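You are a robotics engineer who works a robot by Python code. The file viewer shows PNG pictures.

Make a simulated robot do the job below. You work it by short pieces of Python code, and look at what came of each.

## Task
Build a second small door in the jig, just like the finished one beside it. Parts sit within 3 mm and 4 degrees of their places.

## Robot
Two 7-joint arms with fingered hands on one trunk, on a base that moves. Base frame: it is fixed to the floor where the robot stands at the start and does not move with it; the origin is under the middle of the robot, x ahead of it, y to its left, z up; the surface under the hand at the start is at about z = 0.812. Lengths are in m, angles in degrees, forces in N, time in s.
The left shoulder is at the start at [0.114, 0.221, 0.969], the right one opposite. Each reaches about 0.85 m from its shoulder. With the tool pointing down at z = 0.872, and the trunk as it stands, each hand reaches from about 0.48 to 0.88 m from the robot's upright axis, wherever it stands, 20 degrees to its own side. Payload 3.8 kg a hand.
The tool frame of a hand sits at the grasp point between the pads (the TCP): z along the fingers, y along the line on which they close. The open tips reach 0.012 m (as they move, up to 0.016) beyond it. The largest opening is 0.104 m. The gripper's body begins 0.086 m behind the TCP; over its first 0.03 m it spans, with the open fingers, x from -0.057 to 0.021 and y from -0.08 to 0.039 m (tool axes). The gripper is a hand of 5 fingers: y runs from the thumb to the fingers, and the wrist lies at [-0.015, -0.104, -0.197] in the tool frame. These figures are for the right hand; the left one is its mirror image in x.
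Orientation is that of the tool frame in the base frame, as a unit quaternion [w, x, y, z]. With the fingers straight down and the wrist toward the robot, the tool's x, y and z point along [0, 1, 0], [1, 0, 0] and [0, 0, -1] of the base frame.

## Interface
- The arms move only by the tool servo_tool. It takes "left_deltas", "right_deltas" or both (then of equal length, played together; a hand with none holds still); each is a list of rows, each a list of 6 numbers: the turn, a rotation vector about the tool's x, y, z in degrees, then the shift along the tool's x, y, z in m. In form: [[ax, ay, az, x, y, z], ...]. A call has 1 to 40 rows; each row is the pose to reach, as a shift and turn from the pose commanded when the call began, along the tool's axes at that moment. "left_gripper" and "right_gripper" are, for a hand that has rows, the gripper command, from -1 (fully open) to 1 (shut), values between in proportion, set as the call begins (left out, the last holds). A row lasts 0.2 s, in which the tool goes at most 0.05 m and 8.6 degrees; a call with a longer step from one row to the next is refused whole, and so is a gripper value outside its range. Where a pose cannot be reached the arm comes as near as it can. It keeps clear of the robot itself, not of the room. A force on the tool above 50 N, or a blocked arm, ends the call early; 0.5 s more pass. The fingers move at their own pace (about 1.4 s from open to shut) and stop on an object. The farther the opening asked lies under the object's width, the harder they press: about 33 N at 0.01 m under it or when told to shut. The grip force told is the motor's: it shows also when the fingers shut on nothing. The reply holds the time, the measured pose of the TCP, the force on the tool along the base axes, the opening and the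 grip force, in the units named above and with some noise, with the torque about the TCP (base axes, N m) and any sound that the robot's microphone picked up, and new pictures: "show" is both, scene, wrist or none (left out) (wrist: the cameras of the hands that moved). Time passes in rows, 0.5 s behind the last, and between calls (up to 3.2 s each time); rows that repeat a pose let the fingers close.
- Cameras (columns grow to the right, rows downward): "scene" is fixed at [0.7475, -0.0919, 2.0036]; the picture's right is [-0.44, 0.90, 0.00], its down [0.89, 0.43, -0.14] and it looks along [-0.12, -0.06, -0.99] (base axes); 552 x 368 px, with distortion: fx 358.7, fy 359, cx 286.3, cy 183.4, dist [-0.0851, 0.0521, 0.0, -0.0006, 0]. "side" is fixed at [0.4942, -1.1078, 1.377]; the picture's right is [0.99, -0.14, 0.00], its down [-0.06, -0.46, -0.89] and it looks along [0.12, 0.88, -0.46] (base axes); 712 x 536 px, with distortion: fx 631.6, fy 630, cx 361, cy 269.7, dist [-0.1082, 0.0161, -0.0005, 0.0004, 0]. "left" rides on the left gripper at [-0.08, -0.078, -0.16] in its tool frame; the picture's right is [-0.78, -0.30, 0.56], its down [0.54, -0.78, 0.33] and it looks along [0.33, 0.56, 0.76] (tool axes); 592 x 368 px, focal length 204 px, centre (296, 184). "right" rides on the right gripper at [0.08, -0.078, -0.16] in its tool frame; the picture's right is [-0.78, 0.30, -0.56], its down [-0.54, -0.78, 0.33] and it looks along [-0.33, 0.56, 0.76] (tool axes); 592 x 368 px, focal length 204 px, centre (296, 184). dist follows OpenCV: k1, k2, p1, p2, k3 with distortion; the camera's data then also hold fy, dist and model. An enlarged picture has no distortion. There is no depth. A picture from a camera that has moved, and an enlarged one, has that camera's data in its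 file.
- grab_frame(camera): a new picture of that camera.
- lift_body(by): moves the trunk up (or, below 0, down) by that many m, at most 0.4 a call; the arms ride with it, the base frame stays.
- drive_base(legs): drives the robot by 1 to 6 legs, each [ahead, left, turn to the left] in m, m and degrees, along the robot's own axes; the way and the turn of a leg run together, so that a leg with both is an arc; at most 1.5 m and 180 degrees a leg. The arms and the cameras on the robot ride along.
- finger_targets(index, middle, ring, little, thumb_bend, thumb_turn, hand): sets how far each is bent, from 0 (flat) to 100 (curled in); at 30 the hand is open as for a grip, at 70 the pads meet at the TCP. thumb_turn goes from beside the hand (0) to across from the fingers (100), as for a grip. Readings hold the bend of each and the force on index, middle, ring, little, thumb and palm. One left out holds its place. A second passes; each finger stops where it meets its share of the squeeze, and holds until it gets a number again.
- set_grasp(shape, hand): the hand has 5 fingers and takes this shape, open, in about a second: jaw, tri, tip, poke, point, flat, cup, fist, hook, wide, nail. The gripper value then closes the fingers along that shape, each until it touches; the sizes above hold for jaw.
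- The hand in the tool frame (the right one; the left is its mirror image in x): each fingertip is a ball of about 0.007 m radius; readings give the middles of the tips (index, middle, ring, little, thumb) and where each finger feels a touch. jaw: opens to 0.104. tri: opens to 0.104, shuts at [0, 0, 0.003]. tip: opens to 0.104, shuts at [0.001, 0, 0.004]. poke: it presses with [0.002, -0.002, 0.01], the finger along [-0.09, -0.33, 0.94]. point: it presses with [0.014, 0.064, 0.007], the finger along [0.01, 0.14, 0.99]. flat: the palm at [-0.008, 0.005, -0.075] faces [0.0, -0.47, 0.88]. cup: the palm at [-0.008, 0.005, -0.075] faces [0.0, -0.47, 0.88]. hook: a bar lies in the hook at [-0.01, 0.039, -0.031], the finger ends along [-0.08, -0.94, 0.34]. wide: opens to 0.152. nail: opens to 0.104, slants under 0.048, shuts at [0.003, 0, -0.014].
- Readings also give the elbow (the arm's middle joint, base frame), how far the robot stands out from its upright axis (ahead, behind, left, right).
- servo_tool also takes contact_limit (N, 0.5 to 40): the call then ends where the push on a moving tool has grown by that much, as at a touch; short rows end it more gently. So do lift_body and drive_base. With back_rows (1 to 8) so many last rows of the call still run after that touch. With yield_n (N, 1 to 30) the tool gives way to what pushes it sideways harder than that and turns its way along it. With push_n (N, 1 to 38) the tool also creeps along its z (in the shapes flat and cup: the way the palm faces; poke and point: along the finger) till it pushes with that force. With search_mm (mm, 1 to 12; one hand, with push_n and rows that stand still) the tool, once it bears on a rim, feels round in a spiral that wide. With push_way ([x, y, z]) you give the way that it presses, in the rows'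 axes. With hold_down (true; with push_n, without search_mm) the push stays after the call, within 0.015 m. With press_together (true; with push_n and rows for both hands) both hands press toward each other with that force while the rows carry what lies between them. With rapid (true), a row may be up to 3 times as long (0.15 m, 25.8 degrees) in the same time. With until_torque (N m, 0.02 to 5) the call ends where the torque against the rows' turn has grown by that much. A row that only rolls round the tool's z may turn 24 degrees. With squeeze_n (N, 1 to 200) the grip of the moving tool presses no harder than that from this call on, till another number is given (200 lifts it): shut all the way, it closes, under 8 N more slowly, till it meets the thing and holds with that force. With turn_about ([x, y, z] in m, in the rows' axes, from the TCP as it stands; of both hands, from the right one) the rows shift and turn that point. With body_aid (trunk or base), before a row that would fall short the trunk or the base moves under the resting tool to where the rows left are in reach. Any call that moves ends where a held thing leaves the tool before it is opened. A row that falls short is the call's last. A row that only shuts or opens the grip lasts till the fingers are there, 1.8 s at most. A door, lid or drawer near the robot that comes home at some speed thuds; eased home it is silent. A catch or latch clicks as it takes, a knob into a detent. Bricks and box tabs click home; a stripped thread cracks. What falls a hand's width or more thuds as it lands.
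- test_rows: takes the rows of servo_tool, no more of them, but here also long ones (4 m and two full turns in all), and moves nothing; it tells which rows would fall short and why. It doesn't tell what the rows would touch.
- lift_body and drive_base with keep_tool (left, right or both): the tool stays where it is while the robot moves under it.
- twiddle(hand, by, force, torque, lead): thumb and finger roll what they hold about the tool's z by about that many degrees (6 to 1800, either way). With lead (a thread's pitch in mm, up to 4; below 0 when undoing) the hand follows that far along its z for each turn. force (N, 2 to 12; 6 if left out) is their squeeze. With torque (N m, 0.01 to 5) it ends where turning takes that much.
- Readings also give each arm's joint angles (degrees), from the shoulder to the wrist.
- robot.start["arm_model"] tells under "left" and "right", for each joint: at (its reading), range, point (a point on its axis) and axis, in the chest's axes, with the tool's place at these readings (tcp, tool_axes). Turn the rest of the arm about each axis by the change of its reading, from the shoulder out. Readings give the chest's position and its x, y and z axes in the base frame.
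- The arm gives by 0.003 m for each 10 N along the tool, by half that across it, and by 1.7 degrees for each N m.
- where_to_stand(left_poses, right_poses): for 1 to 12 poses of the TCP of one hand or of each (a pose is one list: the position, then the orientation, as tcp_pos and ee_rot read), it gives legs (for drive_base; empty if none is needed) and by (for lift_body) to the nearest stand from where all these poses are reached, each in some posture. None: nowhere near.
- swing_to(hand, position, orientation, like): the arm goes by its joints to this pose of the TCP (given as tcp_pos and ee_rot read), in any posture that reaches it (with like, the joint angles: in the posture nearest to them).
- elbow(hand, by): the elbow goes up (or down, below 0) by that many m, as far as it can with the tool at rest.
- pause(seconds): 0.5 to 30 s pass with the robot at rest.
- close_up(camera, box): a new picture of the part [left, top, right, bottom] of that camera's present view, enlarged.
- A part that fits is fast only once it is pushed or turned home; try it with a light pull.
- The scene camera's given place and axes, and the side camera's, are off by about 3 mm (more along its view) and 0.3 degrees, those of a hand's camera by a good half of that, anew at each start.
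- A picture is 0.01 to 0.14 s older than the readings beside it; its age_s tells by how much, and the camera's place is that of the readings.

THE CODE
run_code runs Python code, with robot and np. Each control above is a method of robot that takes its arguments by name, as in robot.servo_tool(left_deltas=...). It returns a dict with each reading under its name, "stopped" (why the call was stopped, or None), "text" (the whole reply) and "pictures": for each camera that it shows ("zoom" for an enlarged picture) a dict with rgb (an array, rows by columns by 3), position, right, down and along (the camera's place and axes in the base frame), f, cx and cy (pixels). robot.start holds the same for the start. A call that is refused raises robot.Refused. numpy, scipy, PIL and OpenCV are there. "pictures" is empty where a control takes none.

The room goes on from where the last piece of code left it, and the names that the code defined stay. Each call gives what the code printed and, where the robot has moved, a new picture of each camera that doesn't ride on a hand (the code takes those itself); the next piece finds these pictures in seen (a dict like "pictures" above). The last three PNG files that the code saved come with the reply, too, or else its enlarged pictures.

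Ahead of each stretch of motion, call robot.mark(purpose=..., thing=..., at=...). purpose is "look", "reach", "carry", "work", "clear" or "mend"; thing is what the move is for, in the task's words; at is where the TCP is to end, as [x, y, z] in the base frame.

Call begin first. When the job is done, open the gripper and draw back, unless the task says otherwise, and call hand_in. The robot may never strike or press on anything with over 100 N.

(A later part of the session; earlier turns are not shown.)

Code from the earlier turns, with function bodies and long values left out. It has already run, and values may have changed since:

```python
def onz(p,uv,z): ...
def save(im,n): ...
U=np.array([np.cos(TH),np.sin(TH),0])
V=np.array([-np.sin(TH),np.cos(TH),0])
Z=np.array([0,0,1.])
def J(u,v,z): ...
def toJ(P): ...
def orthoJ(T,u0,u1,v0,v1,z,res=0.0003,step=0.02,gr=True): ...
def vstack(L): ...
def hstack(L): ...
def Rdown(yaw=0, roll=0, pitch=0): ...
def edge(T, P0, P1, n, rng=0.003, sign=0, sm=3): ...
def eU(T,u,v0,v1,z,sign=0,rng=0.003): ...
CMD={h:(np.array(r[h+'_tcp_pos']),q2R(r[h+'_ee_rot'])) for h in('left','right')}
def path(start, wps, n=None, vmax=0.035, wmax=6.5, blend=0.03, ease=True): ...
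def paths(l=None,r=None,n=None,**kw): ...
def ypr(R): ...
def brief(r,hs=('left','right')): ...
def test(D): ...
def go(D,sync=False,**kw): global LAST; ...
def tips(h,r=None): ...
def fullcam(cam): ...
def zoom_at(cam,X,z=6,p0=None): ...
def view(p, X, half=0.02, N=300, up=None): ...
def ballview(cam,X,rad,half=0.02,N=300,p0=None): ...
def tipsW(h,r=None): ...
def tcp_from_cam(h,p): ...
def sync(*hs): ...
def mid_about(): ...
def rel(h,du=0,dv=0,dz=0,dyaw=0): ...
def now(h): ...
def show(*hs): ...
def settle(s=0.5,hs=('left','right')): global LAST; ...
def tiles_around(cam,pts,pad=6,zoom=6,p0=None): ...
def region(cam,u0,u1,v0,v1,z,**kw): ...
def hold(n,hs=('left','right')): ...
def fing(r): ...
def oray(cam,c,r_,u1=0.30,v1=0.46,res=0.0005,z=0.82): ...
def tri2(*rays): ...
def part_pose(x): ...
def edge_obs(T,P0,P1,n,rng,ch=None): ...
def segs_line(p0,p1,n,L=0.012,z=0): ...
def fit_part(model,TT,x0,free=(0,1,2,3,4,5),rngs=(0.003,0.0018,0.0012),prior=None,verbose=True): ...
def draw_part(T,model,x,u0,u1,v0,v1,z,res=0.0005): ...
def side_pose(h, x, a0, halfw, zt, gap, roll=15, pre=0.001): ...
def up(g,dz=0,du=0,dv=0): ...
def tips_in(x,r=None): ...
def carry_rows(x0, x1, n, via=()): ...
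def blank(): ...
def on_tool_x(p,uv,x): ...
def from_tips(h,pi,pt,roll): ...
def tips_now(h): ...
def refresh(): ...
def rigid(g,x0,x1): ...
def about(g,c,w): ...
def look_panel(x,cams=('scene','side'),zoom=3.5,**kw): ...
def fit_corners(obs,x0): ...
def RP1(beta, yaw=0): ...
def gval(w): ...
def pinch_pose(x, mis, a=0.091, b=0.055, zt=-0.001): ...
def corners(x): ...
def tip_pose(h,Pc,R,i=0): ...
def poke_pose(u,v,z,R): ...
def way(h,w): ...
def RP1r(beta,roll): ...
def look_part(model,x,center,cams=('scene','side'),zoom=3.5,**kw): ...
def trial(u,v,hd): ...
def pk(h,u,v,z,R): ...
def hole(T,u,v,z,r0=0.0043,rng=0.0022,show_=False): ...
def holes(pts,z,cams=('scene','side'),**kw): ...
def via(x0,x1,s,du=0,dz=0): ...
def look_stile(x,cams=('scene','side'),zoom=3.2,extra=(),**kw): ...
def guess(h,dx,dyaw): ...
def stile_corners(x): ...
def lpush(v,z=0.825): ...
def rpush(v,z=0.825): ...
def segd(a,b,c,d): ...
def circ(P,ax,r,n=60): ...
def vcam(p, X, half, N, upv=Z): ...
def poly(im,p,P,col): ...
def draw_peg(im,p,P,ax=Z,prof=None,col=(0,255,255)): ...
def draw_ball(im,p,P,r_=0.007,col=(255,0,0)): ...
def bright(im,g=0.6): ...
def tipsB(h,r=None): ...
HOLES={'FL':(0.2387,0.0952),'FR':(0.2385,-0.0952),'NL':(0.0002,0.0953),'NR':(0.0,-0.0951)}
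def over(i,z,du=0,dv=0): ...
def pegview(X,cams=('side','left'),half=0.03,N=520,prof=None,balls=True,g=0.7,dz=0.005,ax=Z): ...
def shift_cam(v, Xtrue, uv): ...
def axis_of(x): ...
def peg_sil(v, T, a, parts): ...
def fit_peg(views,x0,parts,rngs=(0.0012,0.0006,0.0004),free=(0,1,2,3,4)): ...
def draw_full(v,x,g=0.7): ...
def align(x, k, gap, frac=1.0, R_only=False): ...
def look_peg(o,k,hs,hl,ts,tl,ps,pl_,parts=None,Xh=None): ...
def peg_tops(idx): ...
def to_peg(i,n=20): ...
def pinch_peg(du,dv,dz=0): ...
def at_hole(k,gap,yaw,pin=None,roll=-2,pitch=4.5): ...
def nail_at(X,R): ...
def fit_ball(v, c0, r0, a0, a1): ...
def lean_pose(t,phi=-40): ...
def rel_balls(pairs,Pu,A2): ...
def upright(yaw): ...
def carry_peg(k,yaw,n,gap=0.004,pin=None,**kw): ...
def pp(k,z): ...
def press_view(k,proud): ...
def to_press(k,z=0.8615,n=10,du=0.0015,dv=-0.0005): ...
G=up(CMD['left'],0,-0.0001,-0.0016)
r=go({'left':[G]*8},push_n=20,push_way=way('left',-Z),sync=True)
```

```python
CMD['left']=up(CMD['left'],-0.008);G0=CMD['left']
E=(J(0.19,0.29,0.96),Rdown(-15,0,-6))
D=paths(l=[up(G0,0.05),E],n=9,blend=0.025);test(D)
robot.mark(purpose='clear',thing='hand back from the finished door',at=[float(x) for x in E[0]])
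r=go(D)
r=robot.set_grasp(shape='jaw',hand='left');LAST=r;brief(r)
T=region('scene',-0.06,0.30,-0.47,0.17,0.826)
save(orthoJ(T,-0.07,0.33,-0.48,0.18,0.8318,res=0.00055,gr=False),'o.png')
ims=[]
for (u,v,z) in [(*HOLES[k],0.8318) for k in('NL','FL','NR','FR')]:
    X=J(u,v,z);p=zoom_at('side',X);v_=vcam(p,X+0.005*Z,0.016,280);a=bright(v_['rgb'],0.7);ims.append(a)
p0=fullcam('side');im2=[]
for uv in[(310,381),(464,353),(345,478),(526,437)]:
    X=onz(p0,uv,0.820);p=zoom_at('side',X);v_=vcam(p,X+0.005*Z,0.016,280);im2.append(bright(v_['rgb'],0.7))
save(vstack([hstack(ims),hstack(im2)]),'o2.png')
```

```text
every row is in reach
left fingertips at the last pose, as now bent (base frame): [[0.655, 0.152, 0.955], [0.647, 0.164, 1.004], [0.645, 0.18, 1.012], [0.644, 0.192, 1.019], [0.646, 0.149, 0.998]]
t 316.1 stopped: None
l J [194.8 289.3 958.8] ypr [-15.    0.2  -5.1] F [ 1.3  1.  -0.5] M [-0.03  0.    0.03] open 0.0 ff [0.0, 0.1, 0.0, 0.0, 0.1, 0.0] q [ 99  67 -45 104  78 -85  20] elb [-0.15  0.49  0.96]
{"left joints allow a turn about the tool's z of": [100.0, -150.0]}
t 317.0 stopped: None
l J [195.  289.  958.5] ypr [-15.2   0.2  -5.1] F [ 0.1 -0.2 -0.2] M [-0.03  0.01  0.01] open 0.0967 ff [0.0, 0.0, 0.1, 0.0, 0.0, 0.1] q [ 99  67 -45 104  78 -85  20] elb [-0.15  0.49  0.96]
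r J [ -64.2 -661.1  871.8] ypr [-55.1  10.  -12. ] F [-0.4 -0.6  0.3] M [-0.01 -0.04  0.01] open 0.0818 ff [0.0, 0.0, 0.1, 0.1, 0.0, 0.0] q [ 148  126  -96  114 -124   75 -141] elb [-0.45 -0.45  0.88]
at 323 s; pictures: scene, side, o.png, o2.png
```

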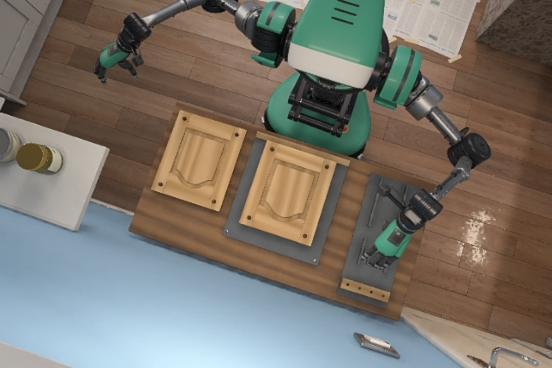

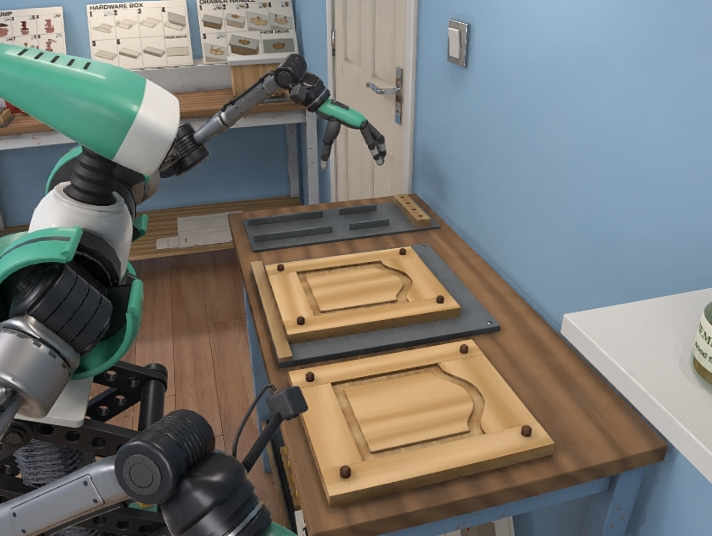

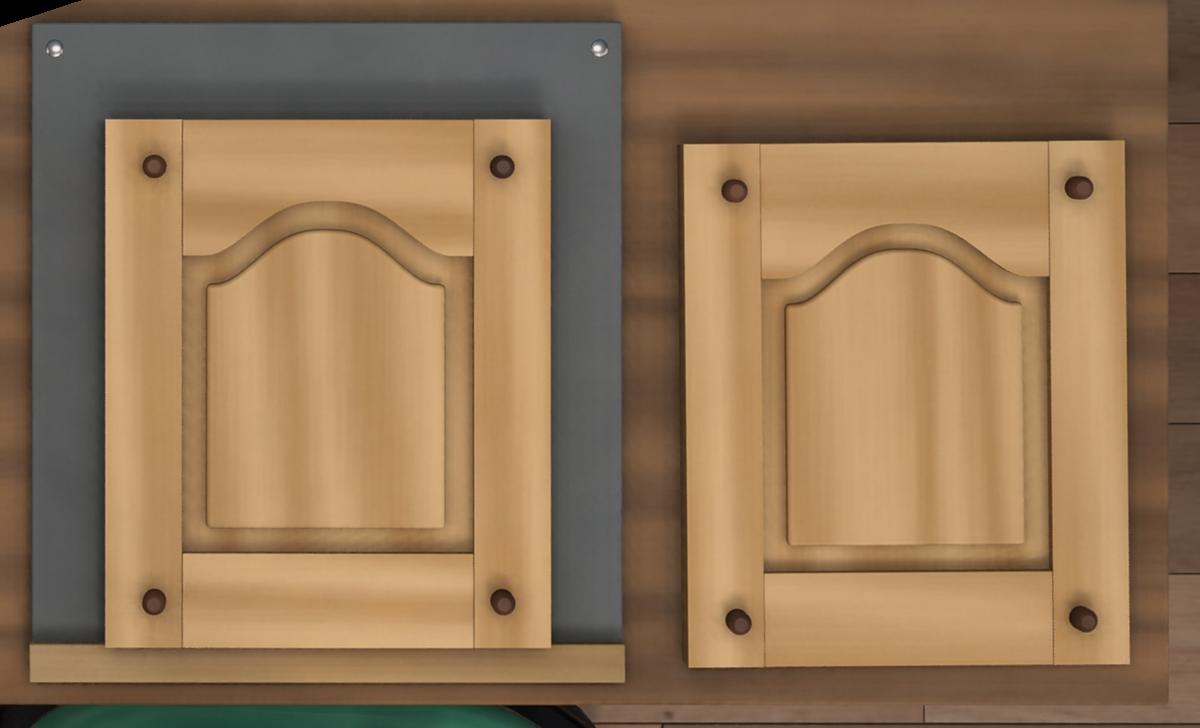

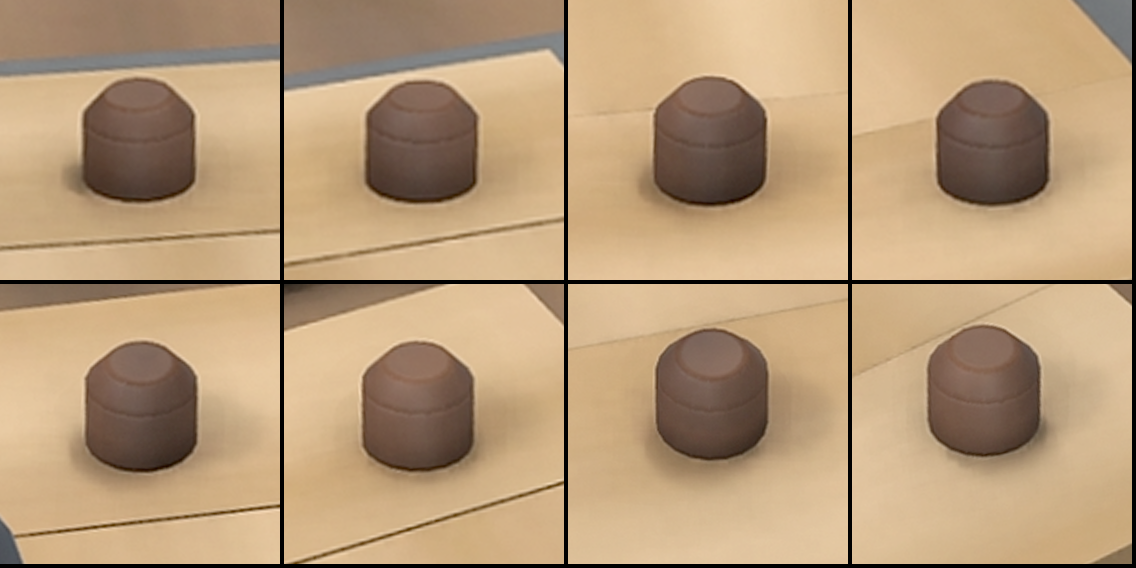

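```python
def measure_door(u0,v0,z,rot):
    c,s_=np.cos(np.radians(rot)),np.sin(np.radians(rot));eu=c*U+s_*V;ev=-s_*U+c*V
    P=lambda a,b,dz=0:J(u0,v0,z+dz)+a*eu+b*ev
    eu_=lambda a,b0,b1,dz=0,r_=0.004:round(1000*(a+edge(T,P(a,b0,dz),P(a,b1,dz),eu,r_)),1)
    ev_=lambda b,a0,a1,dz=0,r_=0.004:round(1000*(b+edge(T,P(a0,b,dz),P(a1,b,dz),ev,r_)),1)
    print(' outer left ',ev_(0.122,-0.02,0.03),ev_(0.122,0.21,0.255),' outer right',ev_(-0.122,-0.02,0.03),ev_(-0.122,0.21,0.255))
    print(' far edge (stile, rail, rail, stile)',eu_(0.264,0.088,0.115),eu_(0.264,0.04,0.075),eu_(0.264,-0.075,-0.04),eu_(0.264,-0.115,-0.088))
    print(' near edge',eu_(-0.026,0.088,0.115),eu_(-0.026,0.04,0.075),eu_(-0.026,-0.075,-0.04),eu_(-0.026,-0.115,-0.088))
    print(' panel field sides',ev_(0.066,0.06,0.16,-0.003),ev_(-0.065,0.06,0.16,-0.003),'near',eu_(0.04,-0.05,0.05,-0.003),'arch',eu_(0.204,-0.006,0.006,-0.003))
print('new');measure_door(0,0,0.8318,0)
ua=0.33-0.00055*np.array([188.5,620.5]);va=0.18-0.00055*np.array([906.5,910.5])
A0=[toJ(onz(dict(position=fullcam('scene')['position'],right=U,down=V,along=Z,f=1,cx=0,cy=0),((J(u,v,0.8318)-fullcam('scene')['position'])@U/(0.8318-fullcam('scene')['position'][2]),(J(u,v,0.8318)-fullcam('scene')['position'])@V/(0.8318-fullcam('scene')['position'][2])),0.826)) for u,v in zip(ua,va)]
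rot=np.degrees(np.arctan2(A0[0][1]-A0[1][1],A0[0][0]-A0[1][0]));print('finished',A0[1],rot);measure_door(A0[1][0],A0[1][1],0.8195,rot)
print('fence',eU(T,-0.0268,0.13,0.16,0.821),eU(T,-0.0268,-0.16,-0.13,0.821))
```

```text
new
 outer left  122.4 122.4  outer right -122.8 -122.6
 far edge (stile, rail, rail, stile) 264.7 264.4 264.4 264.6
 near edge -26.0 -26.0 -26.2 -26.2
 panel field sides 66.3 -64.2 near 39.5 arch 203.2
finished [-0.0126 -0.3225  0.826 ] 0.5305013166737843
 outer left  121.9 122.0  outer right -123.4 -123.2
 far edge (stile, rail, rail, stile) 264.6 264.4 264.4 264.6
 near edge -26.4 -26.2 -26.4 -26.6
 panel field sides 65.0 -66.1 near 40.5 arch 204.4
fence -26.69 -26.78
at 323 s; pictures: none, as the robot has not moved
```

Request:
hand_in()

```text
Handed in.
```

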